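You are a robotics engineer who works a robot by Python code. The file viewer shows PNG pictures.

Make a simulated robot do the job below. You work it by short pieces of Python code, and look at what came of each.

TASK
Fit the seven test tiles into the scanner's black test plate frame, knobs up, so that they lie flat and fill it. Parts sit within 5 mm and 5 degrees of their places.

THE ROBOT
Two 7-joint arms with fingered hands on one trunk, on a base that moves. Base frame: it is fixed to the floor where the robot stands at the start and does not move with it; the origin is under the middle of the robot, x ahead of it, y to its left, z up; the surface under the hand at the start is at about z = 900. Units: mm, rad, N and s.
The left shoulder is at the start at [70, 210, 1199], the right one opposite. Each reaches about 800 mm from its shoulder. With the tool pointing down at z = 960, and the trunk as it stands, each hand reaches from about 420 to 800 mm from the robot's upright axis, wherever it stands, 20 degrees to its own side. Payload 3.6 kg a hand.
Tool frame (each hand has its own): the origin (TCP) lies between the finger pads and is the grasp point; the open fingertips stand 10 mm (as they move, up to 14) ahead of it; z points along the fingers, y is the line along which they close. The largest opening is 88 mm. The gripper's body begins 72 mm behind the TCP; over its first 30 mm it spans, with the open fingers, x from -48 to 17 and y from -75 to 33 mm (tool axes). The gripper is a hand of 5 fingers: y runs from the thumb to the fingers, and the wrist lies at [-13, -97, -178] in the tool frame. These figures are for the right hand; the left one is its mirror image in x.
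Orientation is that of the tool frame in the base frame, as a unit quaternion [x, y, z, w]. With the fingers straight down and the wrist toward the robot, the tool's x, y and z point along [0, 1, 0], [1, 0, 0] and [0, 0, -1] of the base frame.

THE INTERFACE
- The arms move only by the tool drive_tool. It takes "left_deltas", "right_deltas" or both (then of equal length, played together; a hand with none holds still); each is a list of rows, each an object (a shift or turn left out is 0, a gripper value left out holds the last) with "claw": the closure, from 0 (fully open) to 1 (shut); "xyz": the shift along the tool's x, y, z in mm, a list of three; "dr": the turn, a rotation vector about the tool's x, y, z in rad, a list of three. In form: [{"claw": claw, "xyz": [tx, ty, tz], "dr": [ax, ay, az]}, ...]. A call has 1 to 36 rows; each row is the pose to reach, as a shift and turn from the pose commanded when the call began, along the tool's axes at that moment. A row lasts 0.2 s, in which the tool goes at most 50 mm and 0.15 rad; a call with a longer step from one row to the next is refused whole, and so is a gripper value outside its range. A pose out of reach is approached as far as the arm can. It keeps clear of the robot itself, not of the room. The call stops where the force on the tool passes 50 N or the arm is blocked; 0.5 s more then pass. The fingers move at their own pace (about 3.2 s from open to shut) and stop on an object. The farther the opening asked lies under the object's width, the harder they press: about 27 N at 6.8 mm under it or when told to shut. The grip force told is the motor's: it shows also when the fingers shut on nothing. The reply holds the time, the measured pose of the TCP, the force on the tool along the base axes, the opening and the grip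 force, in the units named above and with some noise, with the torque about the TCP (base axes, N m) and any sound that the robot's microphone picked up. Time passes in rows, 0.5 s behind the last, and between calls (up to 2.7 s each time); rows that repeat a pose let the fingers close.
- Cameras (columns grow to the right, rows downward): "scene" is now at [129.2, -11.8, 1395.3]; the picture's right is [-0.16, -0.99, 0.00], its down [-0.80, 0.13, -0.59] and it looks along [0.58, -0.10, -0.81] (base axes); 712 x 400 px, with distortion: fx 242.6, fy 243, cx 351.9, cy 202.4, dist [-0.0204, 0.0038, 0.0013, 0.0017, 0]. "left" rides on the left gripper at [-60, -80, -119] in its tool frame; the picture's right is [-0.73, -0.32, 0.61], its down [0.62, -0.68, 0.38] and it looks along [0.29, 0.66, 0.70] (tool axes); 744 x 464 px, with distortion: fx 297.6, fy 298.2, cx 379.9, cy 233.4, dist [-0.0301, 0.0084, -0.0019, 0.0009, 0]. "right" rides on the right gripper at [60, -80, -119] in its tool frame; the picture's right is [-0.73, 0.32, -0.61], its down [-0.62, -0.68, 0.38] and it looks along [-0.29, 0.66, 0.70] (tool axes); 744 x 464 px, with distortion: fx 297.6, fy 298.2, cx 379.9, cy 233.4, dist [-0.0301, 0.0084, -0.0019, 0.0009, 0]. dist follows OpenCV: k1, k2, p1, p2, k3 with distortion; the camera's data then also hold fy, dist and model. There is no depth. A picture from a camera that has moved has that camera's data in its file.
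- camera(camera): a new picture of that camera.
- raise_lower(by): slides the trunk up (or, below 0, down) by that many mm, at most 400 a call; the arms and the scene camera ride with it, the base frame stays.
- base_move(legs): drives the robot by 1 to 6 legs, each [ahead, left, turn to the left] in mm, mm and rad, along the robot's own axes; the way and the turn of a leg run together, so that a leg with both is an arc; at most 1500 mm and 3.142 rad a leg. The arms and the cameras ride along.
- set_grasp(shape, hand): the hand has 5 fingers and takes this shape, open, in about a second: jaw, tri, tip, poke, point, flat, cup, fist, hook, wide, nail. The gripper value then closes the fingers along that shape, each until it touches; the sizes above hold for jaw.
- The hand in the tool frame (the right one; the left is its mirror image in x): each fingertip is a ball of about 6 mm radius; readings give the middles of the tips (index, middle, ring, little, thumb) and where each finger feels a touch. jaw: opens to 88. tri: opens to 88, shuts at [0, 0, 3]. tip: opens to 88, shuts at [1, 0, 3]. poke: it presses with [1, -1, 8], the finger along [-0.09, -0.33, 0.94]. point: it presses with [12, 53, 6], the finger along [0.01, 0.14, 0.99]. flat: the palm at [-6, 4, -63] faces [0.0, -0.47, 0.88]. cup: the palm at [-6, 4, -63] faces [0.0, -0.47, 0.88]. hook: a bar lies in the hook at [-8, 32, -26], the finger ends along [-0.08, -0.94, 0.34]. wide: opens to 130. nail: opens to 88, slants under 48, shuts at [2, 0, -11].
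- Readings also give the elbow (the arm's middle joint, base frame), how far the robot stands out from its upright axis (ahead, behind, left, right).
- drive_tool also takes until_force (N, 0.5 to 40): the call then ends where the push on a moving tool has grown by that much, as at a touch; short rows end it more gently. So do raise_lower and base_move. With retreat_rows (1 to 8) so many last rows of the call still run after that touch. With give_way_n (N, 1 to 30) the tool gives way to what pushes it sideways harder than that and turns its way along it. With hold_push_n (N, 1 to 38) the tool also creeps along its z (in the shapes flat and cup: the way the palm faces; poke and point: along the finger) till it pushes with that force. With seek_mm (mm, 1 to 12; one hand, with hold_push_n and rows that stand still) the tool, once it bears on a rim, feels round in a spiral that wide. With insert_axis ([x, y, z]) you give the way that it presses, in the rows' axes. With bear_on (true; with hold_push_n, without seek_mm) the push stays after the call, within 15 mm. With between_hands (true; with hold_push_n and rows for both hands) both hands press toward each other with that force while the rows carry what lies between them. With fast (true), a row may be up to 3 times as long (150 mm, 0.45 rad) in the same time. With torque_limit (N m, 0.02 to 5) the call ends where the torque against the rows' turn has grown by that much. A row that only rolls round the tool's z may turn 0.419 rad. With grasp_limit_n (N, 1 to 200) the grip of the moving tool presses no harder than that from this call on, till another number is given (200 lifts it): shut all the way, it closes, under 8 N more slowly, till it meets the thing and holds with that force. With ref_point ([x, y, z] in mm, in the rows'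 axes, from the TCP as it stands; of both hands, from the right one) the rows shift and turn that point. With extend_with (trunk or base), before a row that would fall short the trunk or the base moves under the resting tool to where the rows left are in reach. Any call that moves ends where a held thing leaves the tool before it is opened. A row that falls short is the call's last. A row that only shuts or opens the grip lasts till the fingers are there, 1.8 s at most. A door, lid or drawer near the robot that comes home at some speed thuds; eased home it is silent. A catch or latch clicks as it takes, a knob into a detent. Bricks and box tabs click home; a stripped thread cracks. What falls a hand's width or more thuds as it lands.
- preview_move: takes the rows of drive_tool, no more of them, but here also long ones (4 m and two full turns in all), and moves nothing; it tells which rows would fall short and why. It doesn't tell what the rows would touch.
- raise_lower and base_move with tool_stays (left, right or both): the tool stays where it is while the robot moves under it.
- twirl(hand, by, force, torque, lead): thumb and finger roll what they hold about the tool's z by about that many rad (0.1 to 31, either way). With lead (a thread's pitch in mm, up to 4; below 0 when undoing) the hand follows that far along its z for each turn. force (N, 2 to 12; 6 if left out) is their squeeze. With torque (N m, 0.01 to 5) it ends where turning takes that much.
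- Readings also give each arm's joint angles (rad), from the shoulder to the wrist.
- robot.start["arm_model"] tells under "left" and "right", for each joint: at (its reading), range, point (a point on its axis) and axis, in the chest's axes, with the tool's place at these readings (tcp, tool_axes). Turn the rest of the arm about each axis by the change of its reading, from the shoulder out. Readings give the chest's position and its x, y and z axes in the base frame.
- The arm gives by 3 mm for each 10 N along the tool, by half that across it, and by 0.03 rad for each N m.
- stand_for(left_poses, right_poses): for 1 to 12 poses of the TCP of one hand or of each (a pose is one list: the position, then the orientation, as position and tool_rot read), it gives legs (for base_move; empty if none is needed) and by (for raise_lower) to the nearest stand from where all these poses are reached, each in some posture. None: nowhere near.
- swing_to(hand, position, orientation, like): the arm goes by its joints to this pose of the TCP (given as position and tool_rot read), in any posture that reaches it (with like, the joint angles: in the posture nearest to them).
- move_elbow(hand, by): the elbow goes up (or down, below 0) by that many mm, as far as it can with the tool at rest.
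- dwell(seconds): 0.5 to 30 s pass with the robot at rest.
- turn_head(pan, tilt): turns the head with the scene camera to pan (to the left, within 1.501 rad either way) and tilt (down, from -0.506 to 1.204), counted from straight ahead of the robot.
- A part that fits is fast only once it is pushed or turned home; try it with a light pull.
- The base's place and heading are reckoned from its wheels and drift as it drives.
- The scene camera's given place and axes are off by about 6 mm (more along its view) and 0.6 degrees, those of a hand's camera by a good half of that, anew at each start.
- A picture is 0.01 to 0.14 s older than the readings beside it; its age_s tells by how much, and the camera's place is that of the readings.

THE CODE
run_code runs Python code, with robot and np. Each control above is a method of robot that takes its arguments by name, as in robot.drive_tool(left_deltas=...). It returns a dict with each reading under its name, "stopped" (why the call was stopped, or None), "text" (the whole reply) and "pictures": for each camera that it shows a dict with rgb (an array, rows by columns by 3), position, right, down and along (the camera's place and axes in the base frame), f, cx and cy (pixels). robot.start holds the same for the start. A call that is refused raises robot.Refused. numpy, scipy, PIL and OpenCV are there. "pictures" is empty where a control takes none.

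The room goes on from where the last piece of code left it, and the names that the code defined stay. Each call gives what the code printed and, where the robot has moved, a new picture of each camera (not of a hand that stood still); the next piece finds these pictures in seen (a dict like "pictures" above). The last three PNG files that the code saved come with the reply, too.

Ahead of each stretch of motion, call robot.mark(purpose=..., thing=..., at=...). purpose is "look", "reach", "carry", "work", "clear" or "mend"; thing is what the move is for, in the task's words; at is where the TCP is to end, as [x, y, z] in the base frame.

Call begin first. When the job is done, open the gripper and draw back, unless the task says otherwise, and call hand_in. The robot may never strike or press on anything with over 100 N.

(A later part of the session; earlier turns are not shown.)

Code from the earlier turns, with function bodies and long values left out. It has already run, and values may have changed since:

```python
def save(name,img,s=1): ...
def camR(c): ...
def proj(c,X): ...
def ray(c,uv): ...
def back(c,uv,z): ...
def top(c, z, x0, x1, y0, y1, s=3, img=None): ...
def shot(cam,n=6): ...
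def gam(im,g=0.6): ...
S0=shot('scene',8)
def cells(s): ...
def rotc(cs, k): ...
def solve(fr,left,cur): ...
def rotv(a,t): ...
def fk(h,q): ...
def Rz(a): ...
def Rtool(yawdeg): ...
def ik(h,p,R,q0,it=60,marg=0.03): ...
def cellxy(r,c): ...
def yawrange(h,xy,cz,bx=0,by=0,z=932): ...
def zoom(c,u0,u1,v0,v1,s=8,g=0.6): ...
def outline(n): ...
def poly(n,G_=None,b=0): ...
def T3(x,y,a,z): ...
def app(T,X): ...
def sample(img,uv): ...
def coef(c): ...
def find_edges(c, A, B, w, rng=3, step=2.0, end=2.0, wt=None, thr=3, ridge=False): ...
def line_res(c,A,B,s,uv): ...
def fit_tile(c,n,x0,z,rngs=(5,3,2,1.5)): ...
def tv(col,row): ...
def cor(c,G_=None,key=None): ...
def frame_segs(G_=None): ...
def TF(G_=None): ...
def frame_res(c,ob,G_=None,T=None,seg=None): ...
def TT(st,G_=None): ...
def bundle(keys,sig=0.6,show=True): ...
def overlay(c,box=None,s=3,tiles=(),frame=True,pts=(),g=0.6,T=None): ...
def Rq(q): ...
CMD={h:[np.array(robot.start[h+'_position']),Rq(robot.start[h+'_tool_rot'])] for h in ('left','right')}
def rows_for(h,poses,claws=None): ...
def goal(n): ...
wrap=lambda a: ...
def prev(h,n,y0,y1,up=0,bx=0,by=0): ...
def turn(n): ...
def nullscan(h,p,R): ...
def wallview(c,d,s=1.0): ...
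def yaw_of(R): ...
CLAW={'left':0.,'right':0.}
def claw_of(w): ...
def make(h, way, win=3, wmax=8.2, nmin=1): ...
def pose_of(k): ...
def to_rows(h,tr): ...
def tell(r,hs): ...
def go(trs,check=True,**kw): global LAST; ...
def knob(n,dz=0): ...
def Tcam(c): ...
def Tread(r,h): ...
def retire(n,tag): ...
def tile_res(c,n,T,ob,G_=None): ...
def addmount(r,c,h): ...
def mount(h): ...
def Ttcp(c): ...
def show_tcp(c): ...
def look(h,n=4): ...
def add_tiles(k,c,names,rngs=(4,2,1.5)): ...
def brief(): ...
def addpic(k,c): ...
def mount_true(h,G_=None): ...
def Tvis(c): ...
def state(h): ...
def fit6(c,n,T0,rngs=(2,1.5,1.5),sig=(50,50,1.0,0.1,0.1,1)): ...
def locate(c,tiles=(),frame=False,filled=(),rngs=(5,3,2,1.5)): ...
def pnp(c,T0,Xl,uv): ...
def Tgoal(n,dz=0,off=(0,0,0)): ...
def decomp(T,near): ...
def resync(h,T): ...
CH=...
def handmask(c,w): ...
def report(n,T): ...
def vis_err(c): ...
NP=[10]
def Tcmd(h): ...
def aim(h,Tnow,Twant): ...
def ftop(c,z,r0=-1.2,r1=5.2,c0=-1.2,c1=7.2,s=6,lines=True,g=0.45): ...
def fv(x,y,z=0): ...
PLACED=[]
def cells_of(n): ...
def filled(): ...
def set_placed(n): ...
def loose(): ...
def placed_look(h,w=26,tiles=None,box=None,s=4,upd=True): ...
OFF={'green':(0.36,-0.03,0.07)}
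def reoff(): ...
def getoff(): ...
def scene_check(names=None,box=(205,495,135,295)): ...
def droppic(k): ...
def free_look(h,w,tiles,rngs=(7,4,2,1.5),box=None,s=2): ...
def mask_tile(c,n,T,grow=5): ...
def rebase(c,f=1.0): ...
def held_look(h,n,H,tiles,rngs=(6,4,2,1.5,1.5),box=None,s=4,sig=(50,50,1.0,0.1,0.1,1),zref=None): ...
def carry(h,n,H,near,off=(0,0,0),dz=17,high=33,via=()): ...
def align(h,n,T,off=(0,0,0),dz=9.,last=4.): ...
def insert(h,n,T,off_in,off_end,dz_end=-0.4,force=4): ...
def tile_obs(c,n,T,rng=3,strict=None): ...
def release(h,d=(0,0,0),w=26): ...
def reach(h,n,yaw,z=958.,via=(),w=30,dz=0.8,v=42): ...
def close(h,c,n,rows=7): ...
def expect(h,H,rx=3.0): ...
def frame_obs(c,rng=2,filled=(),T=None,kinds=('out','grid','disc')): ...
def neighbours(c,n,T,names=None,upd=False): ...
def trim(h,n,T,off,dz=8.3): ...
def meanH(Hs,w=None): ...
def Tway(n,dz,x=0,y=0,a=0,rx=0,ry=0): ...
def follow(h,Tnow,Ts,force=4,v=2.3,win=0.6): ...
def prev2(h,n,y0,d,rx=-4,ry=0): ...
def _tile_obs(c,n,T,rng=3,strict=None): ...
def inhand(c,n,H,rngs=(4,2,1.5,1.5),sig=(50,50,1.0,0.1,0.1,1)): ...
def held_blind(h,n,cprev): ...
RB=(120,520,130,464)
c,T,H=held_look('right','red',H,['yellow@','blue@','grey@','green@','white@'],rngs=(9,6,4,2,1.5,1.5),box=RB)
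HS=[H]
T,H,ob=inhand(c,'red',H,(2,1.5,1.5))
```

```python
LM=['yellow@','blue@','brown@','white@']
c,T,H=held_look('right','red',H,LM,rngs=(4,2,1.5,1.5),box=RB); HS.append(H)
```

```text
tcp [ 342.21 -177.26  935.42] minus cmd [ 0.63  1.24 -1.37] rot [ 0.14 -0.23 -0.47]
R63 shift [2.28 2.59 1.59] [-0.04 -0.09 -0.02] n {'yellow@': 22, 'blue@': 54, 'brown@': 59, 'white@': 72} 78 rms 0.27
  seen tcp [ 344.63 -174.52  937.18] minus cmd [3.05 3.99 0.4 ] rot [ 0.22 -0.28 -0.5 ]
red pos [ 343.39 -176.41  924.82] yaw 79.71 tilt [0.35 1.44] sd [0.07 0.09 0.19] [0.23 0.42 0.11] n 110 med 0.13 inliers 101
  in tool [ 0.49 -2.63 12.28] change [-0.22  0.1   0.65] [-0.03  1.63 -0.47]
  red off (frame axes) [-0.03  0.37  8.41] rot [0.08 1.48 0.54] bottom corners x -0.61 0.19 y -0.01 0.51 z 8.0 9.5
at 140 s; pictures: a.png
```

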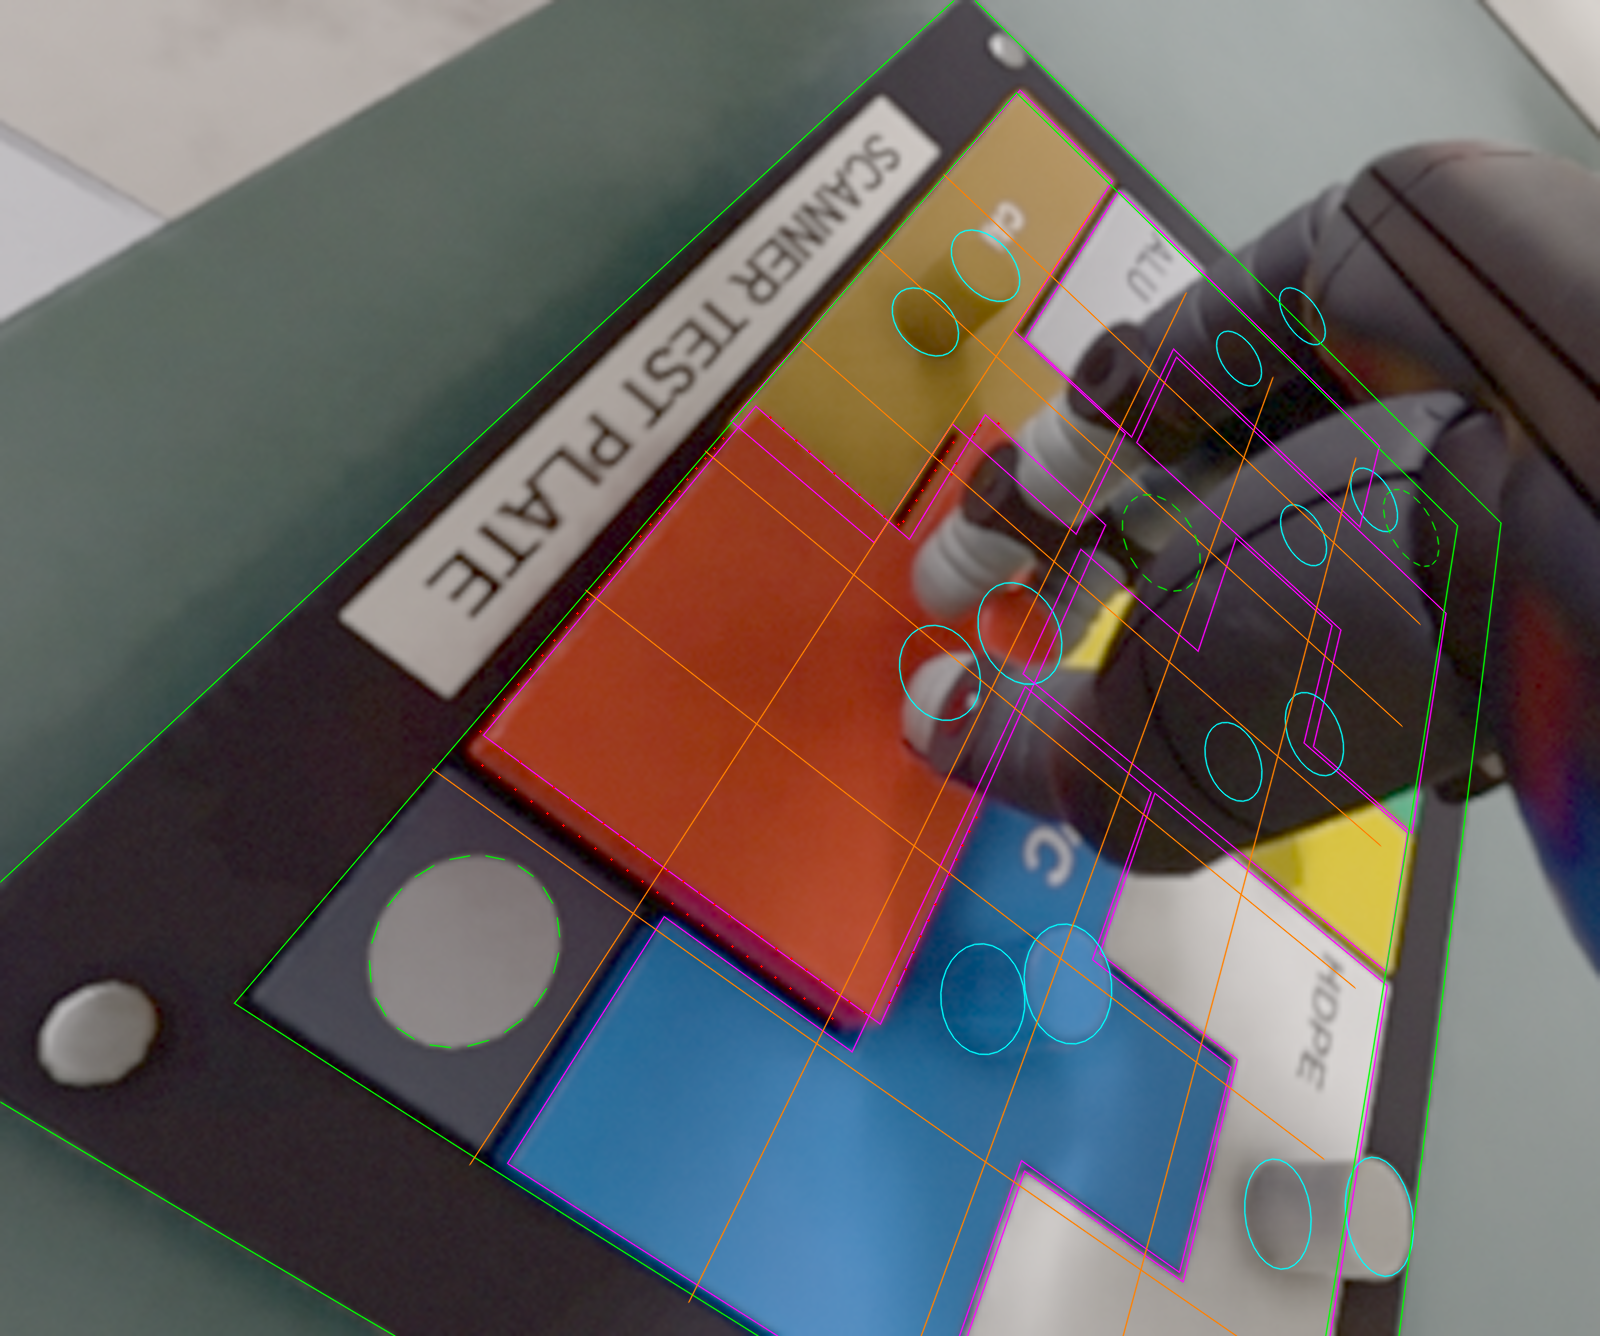

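```python
r=follow('right',T,[Tway('red',7.9,0.1,0.7,-0.1),Tway('red',3.5,0.1,0.7,-0.1),Tway('red',0.1,0.1,0.5,0)])
```

```text
right t 141.3 pos [343.1, -175.6, 929.8] err [1.7 2.7 1.4] yaw 82.9 roterr [ 0.21 -0.03 -0.36] F [0.5, 0.6, 2.2] M [-0.01, 0.0, -0.02] w 5.5 gf 7.8
   q [1.751, 1.312, -2.122, 2.299, 1.819, -0.677, -0.716] elbow [173.4, -501.0, 1198.5] chest [2.9, 0.2, 1194.5]
   stopped None {'right_touch': [[4.6, 3.0, 2.8], [-5.3, 5.0, 3.2], None, None, [-0.7, -6.9, 1.6]], "right joints allow a turn about the tool's z of": [0.524, -3.142]}
[[6.7, 4.9, 3.1], [-6.8, 7.8, 2.8], [-20.6, -4.4, -55.1], [-31.0, -4.1, -58.7], [0.5, -11.5, 1.6]]
at 141 s; pictures: scene, right
```

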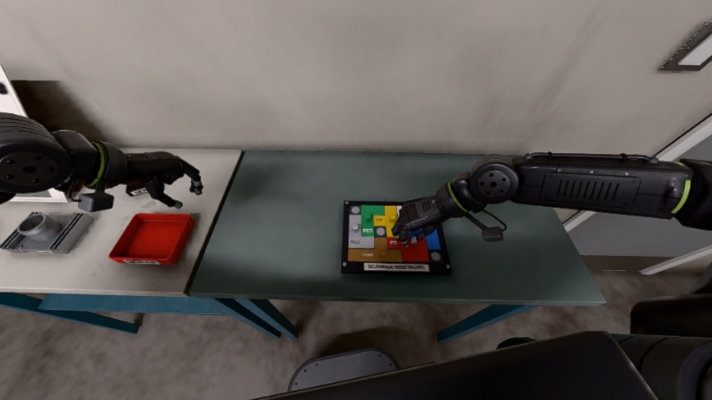

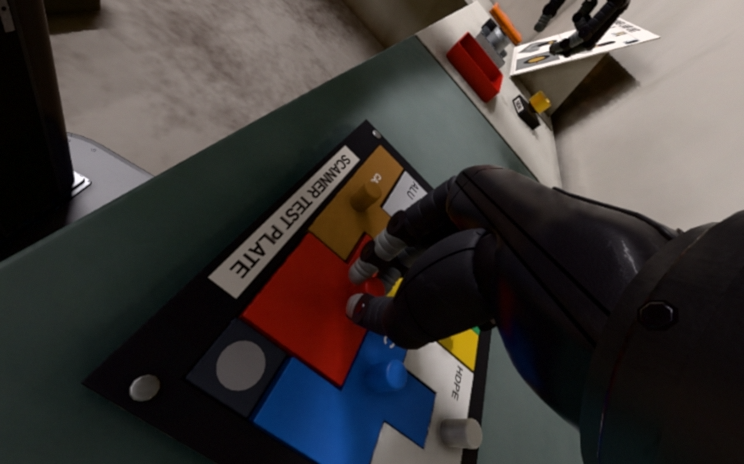

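```python
c,T,H=held_look('right','red',H,LM,rngs=(3,2,1.5,1.5),box=RB)
```

```text
tcp [ 342.19 -176.07  928.41] minus cmd [ 0.78  2.24 -0.03] rot [ 0.23 -0.13 -0.32]
R64 shift [2.62 1.47 0.75] [-0.04 -0.08 -0.07] n {'yellow@': 21, 'blue@': 47, 'brown@': 66, 'white@': 71} 79 rms 0.26
  seen tcp [ 344.9  -174.48  929.28] minus cmd [3.49 3.83 0.84] rot [ 0.32 -0.14 -0.37]
red pos [ 344.39 -176.52  917.65] yaw 79.49 tilt [-0.12 -0.62] sd [0.08 0.12 0.21] [0.25 0.61 0.15] n 81 med 0.1 inliers 72
  in tool [ 0.04 -2.63 11.53] change [-0.45 -0.   -0.75] [ 0.12 -0.78 -0.24]
  red off (frame axes) [0.96 0.46 1.24] rot [-0.01 -0.64  0.33] bottom corners x 0.8 1.28 y 0.22 0.53 z 0.78 1.39
at 141 s; pictures: a.png
```

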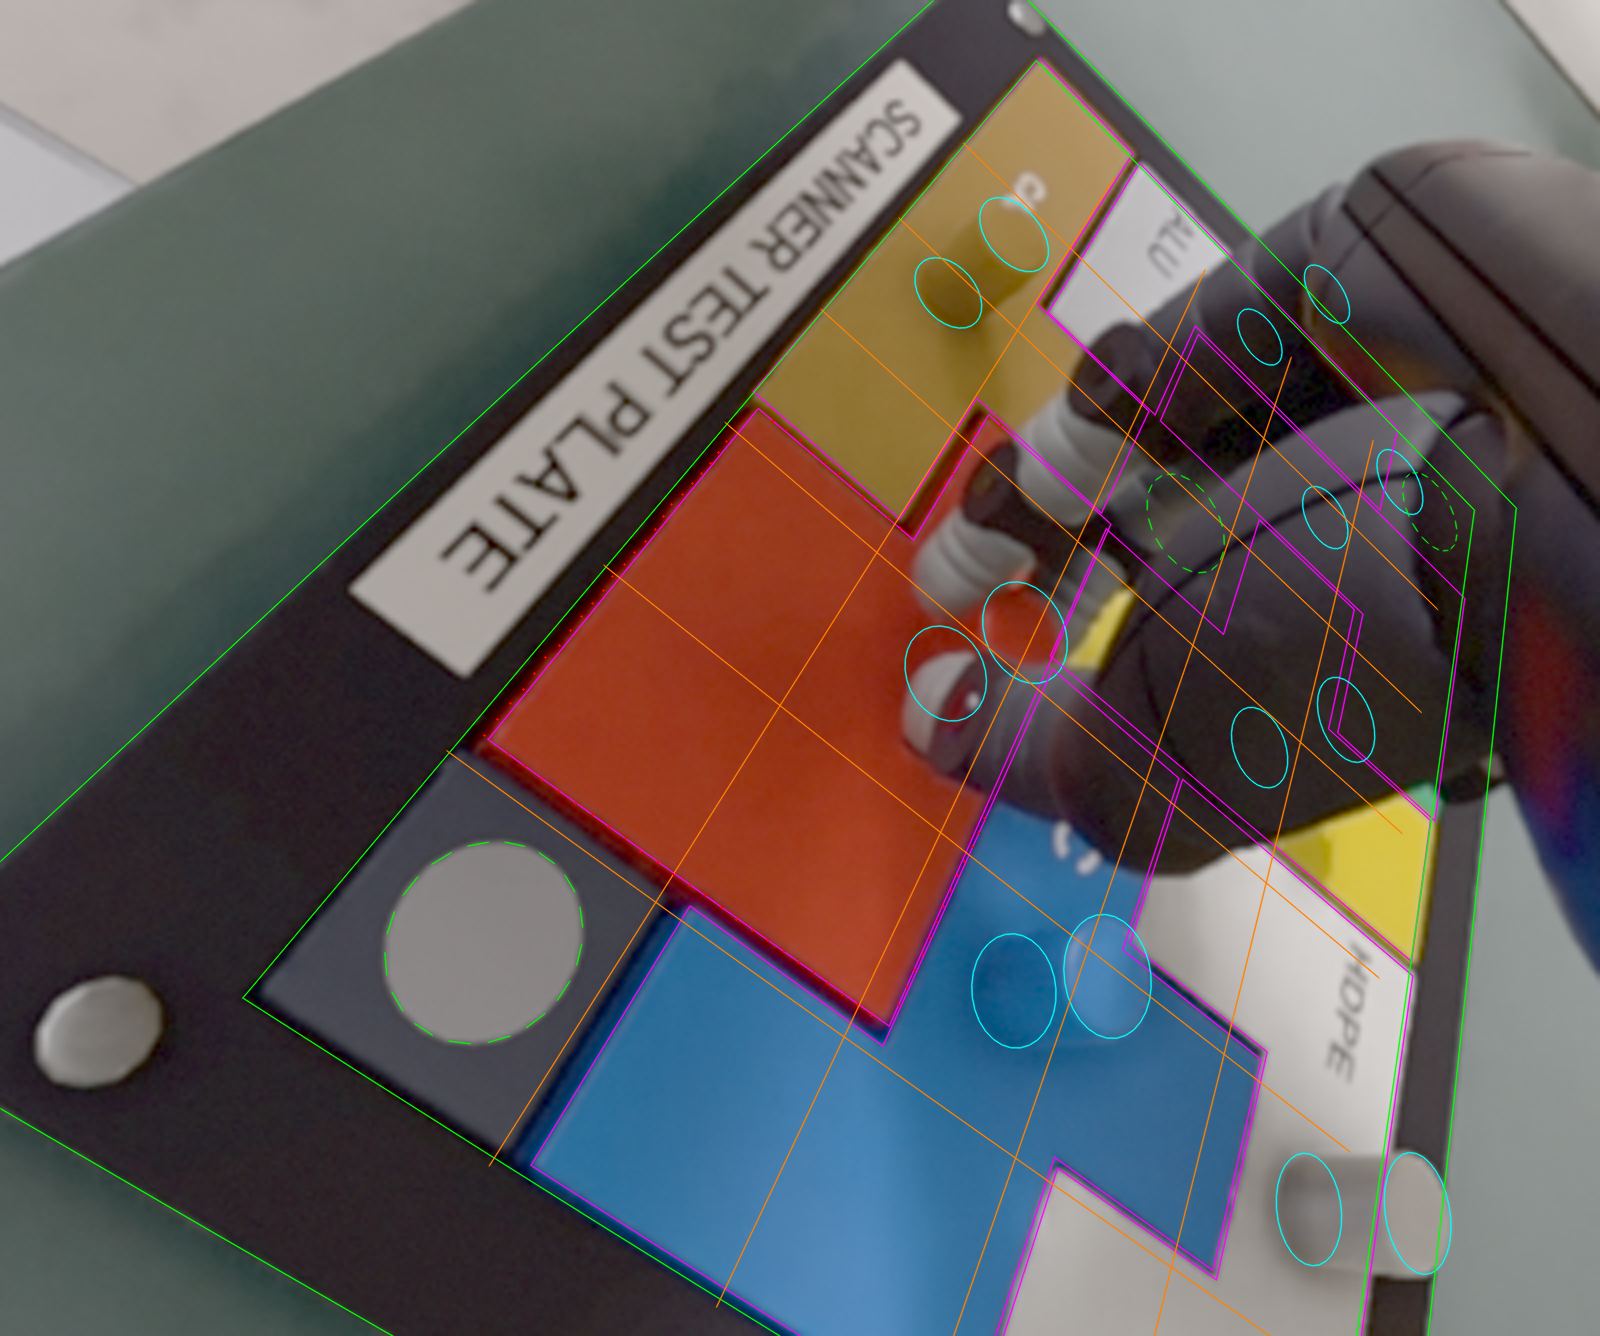

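```python
end=np.array([400.,-350,1010])
robot.mark(purpose='clear',thing='red test tile',at=list(map(float,end)))
k=state('right'); k[4]=claw_of(25); old=CLAW['right']; CLAW['right']=k[4]
tr=make('right',[dict(p=CMD['right'][0]+[0,0,38],v=14),dict(p=end,yaw=75,tilt=np.zeros(3),claw=claw_of(60),v=32)],win=2); CLAW['right']=old
r=go({'right':np.vstack([k,k,tr])})
```

```text
right t 145.4 pos [399.3, -349.0, 1009.1] err [-0.7  1.  -0.9] yaw 74.6 roterr [ 0.13  0.1  -0.4 ] F [0.4, 0.1, -0.4] M [-0.02, -0.01, 0.02] w 57.9 gf 0.1
   q [1.854, 1.566, -1.878, 1.911, 2.124, -1.197, -1.07] elbow [98.1, -516.2, 1194.4] chest [3.0, -0.4, 1194.4]
   stopped None {"right joints allow a turn about the tool's z of": [1.745, -0.698]}
at 145 s; pictures: scene, right
```

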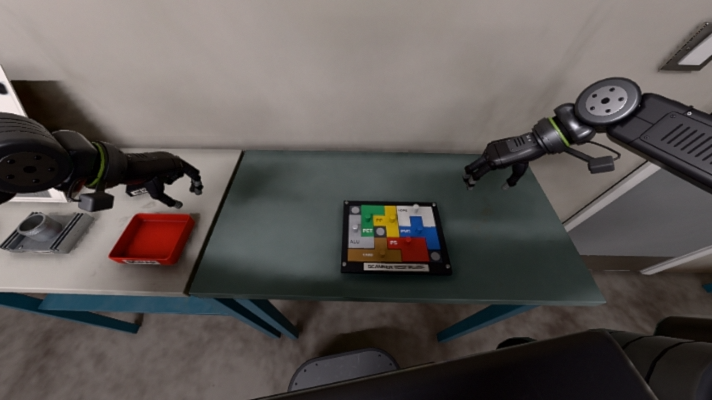

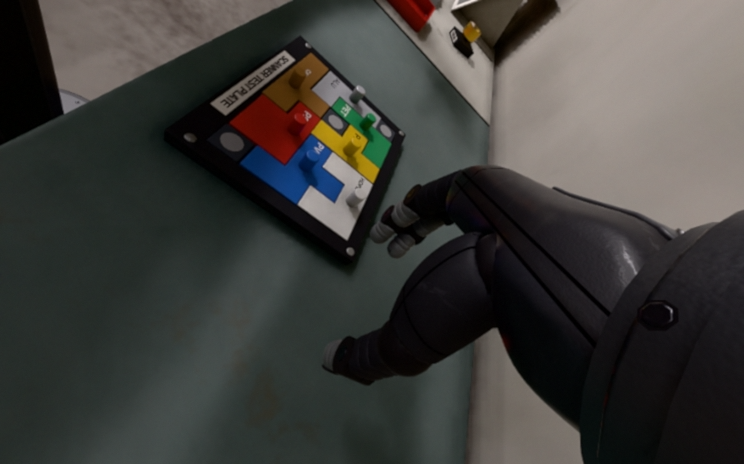

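```python
set_placed('red'); OFF['red']=(0.8,0.7,0.3); reoff()
c=look('right',6); NP[0]+=1; addpic(f'R{NP[0]}',c); handmask(c,60); locate(c,[n+'@' for n in PLACED],True,filled()); vis_err(c)
cs=look('scene',8); NP[0]+=1; addpic(f'S{NP[0]}',cs); locate(cs,[],True,filled(),(2,1.5,1.5))
for n in PLACED:
    try:
        T_,ob=fit6(cor(c),n,TT(n+'@'),(1.5,1.5),(5,5,3,.1,.1,.1)); report(n,T_)
    except Exception as ex: print(n,ex)
q=proj(cor(c),app(TF(),[[30,30,12],[-150,30,12],[30,-200,12],[-150,-200,12]])); box=(max(0,int(q[:,0].min())-10),min(744,int(q[:,0].max())+10),max(0,int(q[:,1].min())-15),min(464,int(q[:,1].max())+10))
save('a.png',np.vstack([zoom(c,*box,4,0.55),overlay(cor(c),box,4,[(n,TT(n+'@')) for n in PLACED],frame=False,g=.55)]))
save('b.png',np.hstack([zoom(cs,330,465,190,285,6,.6),overlay(cor(cs),(330,465,190,285),6,[(n,Tgoal(n)) for n in PLACED],frame=False)]))
save('c.png',np.vstack([gam(S0['rgb'][100:320]),gam(cs['rgb'][100:320])]),2)
```

```text
tcp [ 399.08 -348.19 1008.24] minus cmd [-0.92  1.81 -1.76] rot [ 0.28  0.26 -0.48]
R65 shift [2.1  1.36 1.21] [-0.03  0.02  0.1 ] n {'green@': 86, 'yellow@': 112, 'grey@': 104, 'white@': 134, 'blue@': 123, 'brown@': 126, 'red@': 118} 161 rms 0.27
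  seen tcp [ 401.15 -346.75 1009.47] minus cmd [ 1.15  3.25 -0.53] rot [ 0.26  0.23 -0.38]
S66 shift [-0.08  0.01  0.05] [-0.01 -0.01 -0.  ] n {} 280 rms 0.12
green pos [ 416.26 -100.64  913.58] yaw 169.67 tilt [-2.9 -0.3] sd [0.3  0.9  0.62] [0.32 0.35 0.44] n 99 med 0.09
  green off (frame axes) [ 1.44  4.73 -2.83] rot [-2.8  -0.83  0.48] bottom corners x 1.43 1.87 y 4.01 4.8 z -4.07 -0.22
yellow pos [ 404.31 -158.33  916.28] yaw -99.99 tilt [-0.89 -0.01] sd [0.23 0.8  0.66] [0.3  0.44 0.41] n 112 med 0.11
  yellow off (frame axes) [ 0.55  1.66 -0.13] rot [-0.88 -0.18  0.84] bottom corners x -0.03 0.78 y 0.94 2.17 z -0.8 0.2
grey pos [392.75 -70.12 915.74] yaw 78.78 tilt [-0.23 -0.36] sd [0.19 1.   0.62] [0.31 0.32 0.37] n 104 med 0.13
  grey off (frame axes) [ 0.54  2.36 -0.67] rot [-0.15 -0.4  -0.39] bottom corners x 0.31 0.68 y 2.06 2.62 z -0.99 -0.35
white pos [ 421.06 -220.62  916.89] yaw 169.04 tilt [-0.25  0.21] sd [0.23 0.5  0.53] [0.2  0.39 0.15] n 122 med 0.04
  white off (frame axes) [ 0.79 -0.52  0.48] rot [-0.28  0.16 -0.12] bottom corners x 0.69 0.86 y -0.58 -0.47 z 0.24 0.8
blue pos [ 366.49 -208.72  915.39] yaw 168.9 tilt [0.88 0.56] sd [0.1  0.45 0.48] [0.29 0.37 0.16] n 123 med 0.16
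  blue off (frame axes) [ 0.8   0.91 -1.02] rot [ 0.76  0.72 -0.27] bottom corners x 0.51 0.91 y 0.81 1.2 z -1.73 -0.3
brown pos [ 325.86 -114.27  915.94] yaw 169.15 tilt [-0.19 -0.7 ] sd [0.07 0.93 0.66] [0.21 0.44 0.11] n 124 med 0.07
  brown off (frame axes) [-1.01  2.27 -0.47] rot [-0.06 -0.72 -0.01] bottom corners x -0.94 -0.91 y 2.25 2.26 z -0.71 0.07
red pos [ 344.2  -175.78  915.46] yaw 79.44 tilt [-0.74 -0.66] sd [0.07 0.57 0.59] [0.25 0.43 0.18] n 115 med 0.1
  red off (frame axes) [ 0.63  1.15 -0.94] rot [-0.6  -0.79  0.28] bottom corners x 0.53 0.93 y 0.87 1.14 z -1.65 -0.33
at 145 s; pictures: b.png, c.png
```

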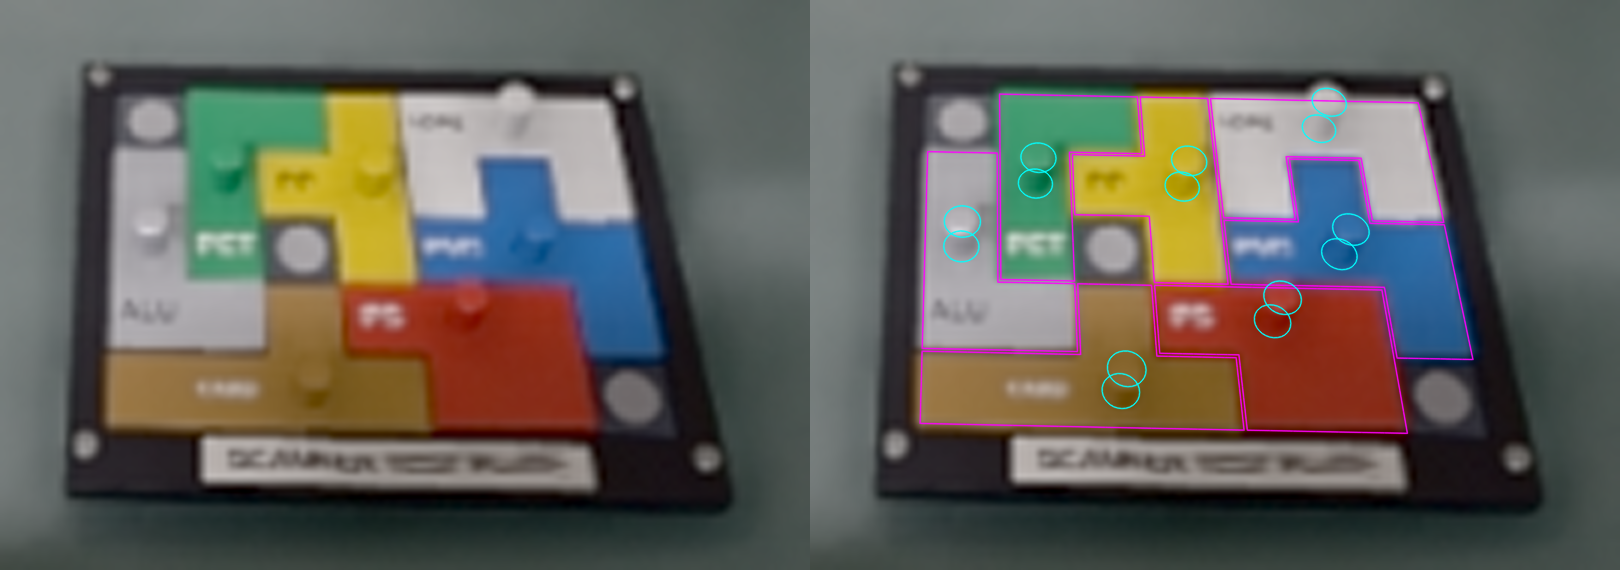

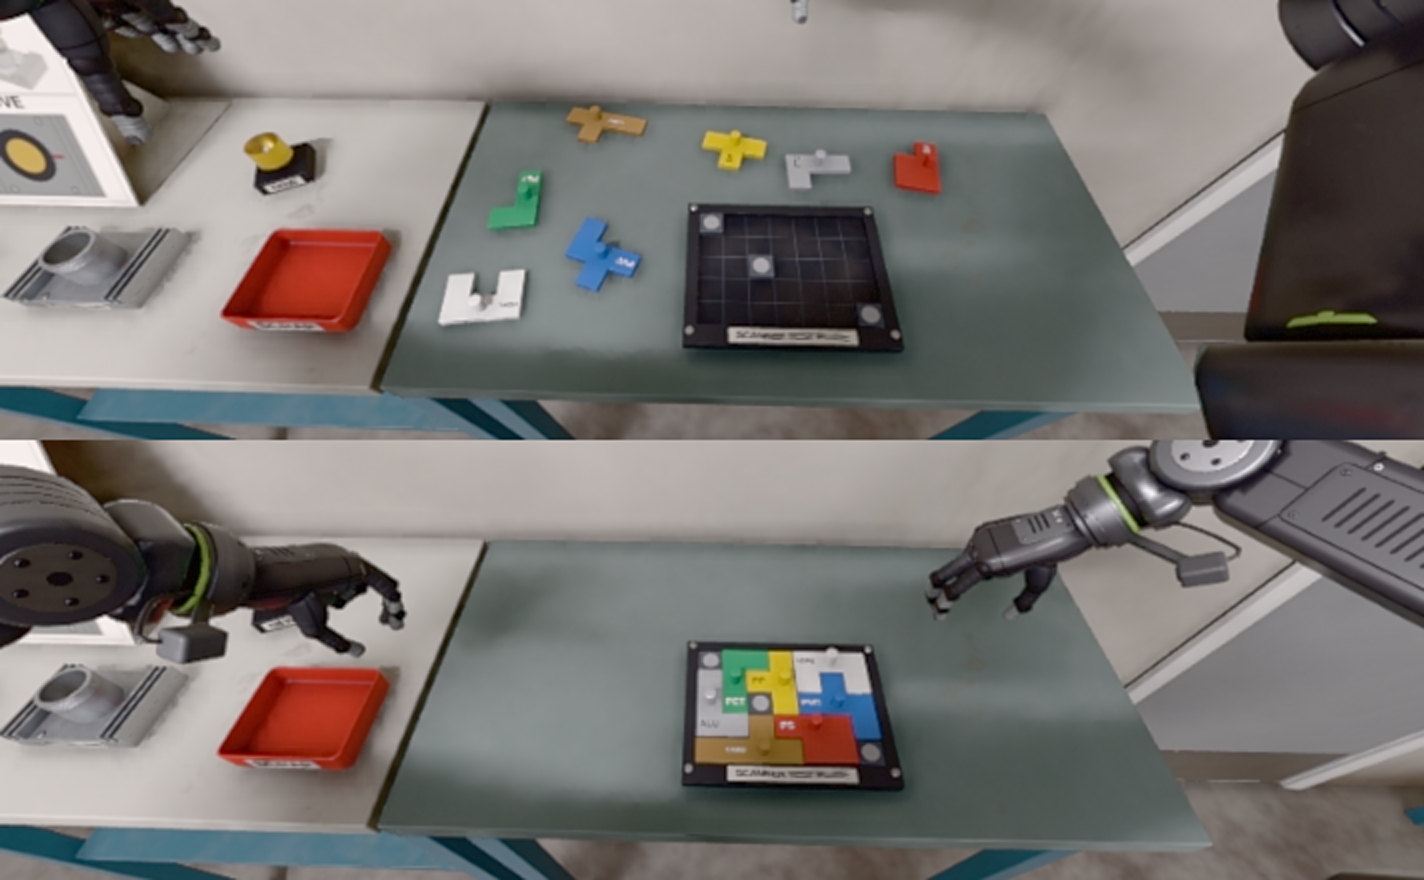

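```python
from PIL import Image
r1 = robot.camera(camera="scene")
r2 = robot.camera(camera="right")
a = Image.fromarray(r1["pictures"]["scene"]["rgb"]); a = a.resize((a.width*2, a.height*2), Image.LANCZOS); a.save("final_scene.png")
b = Image.fromarray(r2["pictures"]["right"]["rgb"]); b = b.resize((b.width*2, b.height*2), Image.LANCZOS); b.save("final_right.png")
print(r1["text"][:1500])
```

```text
taken
at 145 s; pictures: final_scene.png, final_right.png
```

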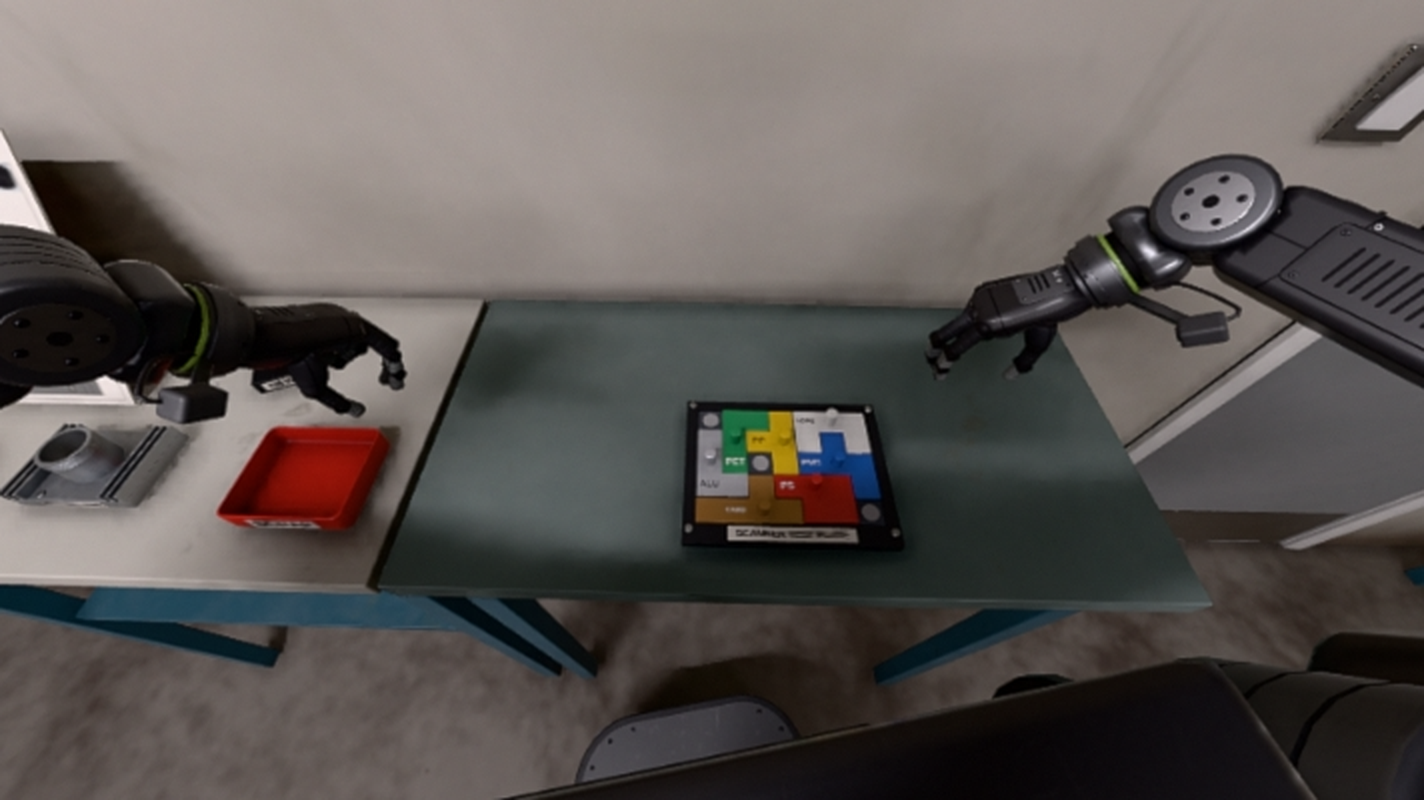

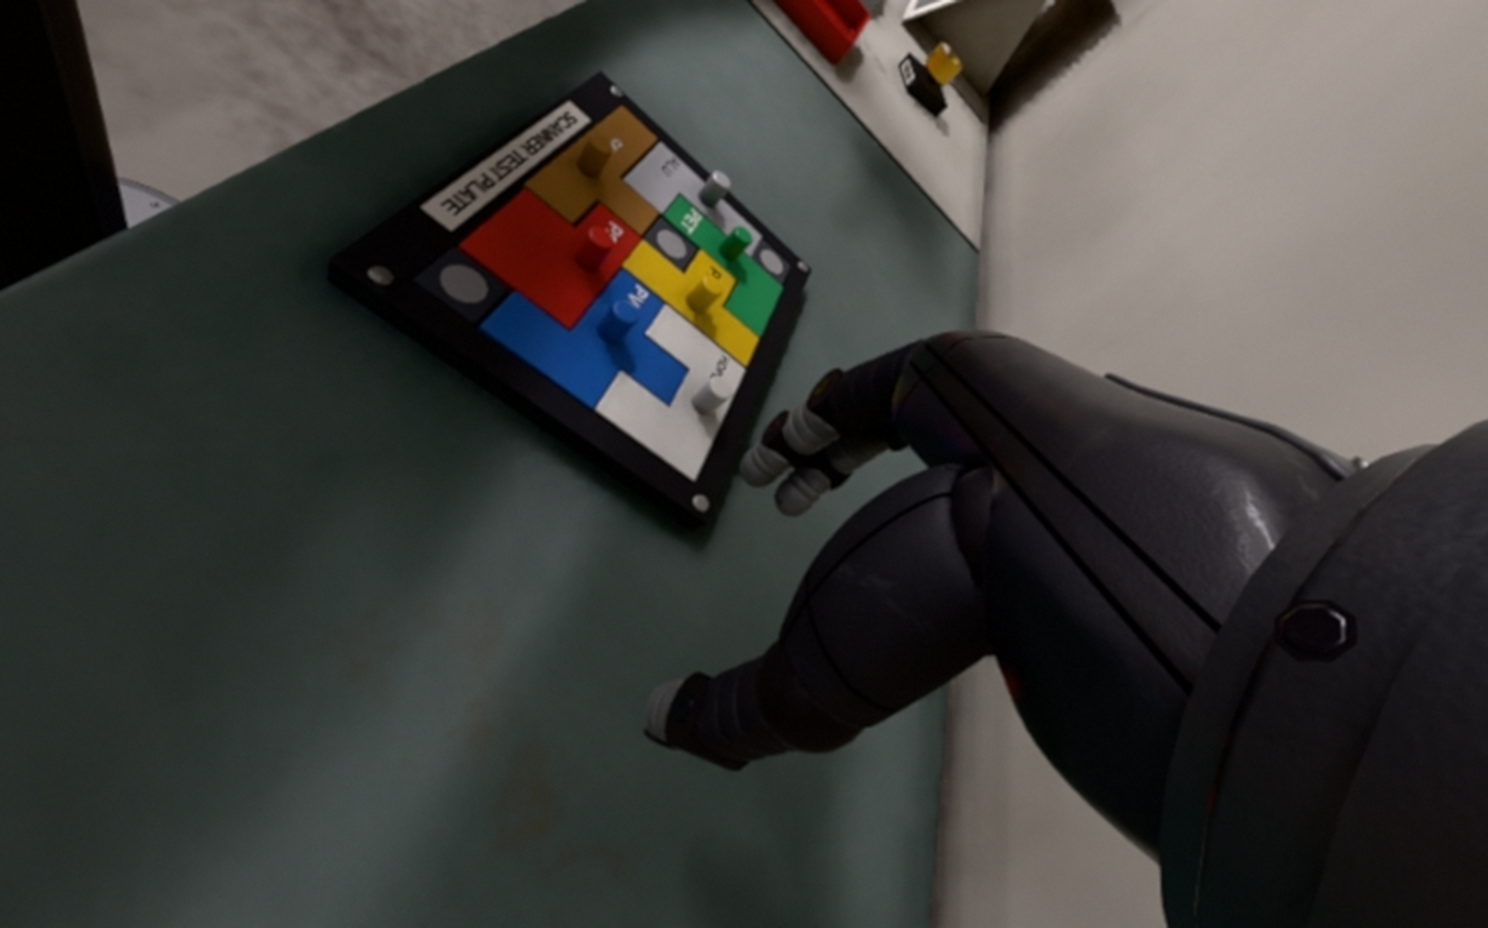

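Request:
hand_in()

```text
Handed in.
```

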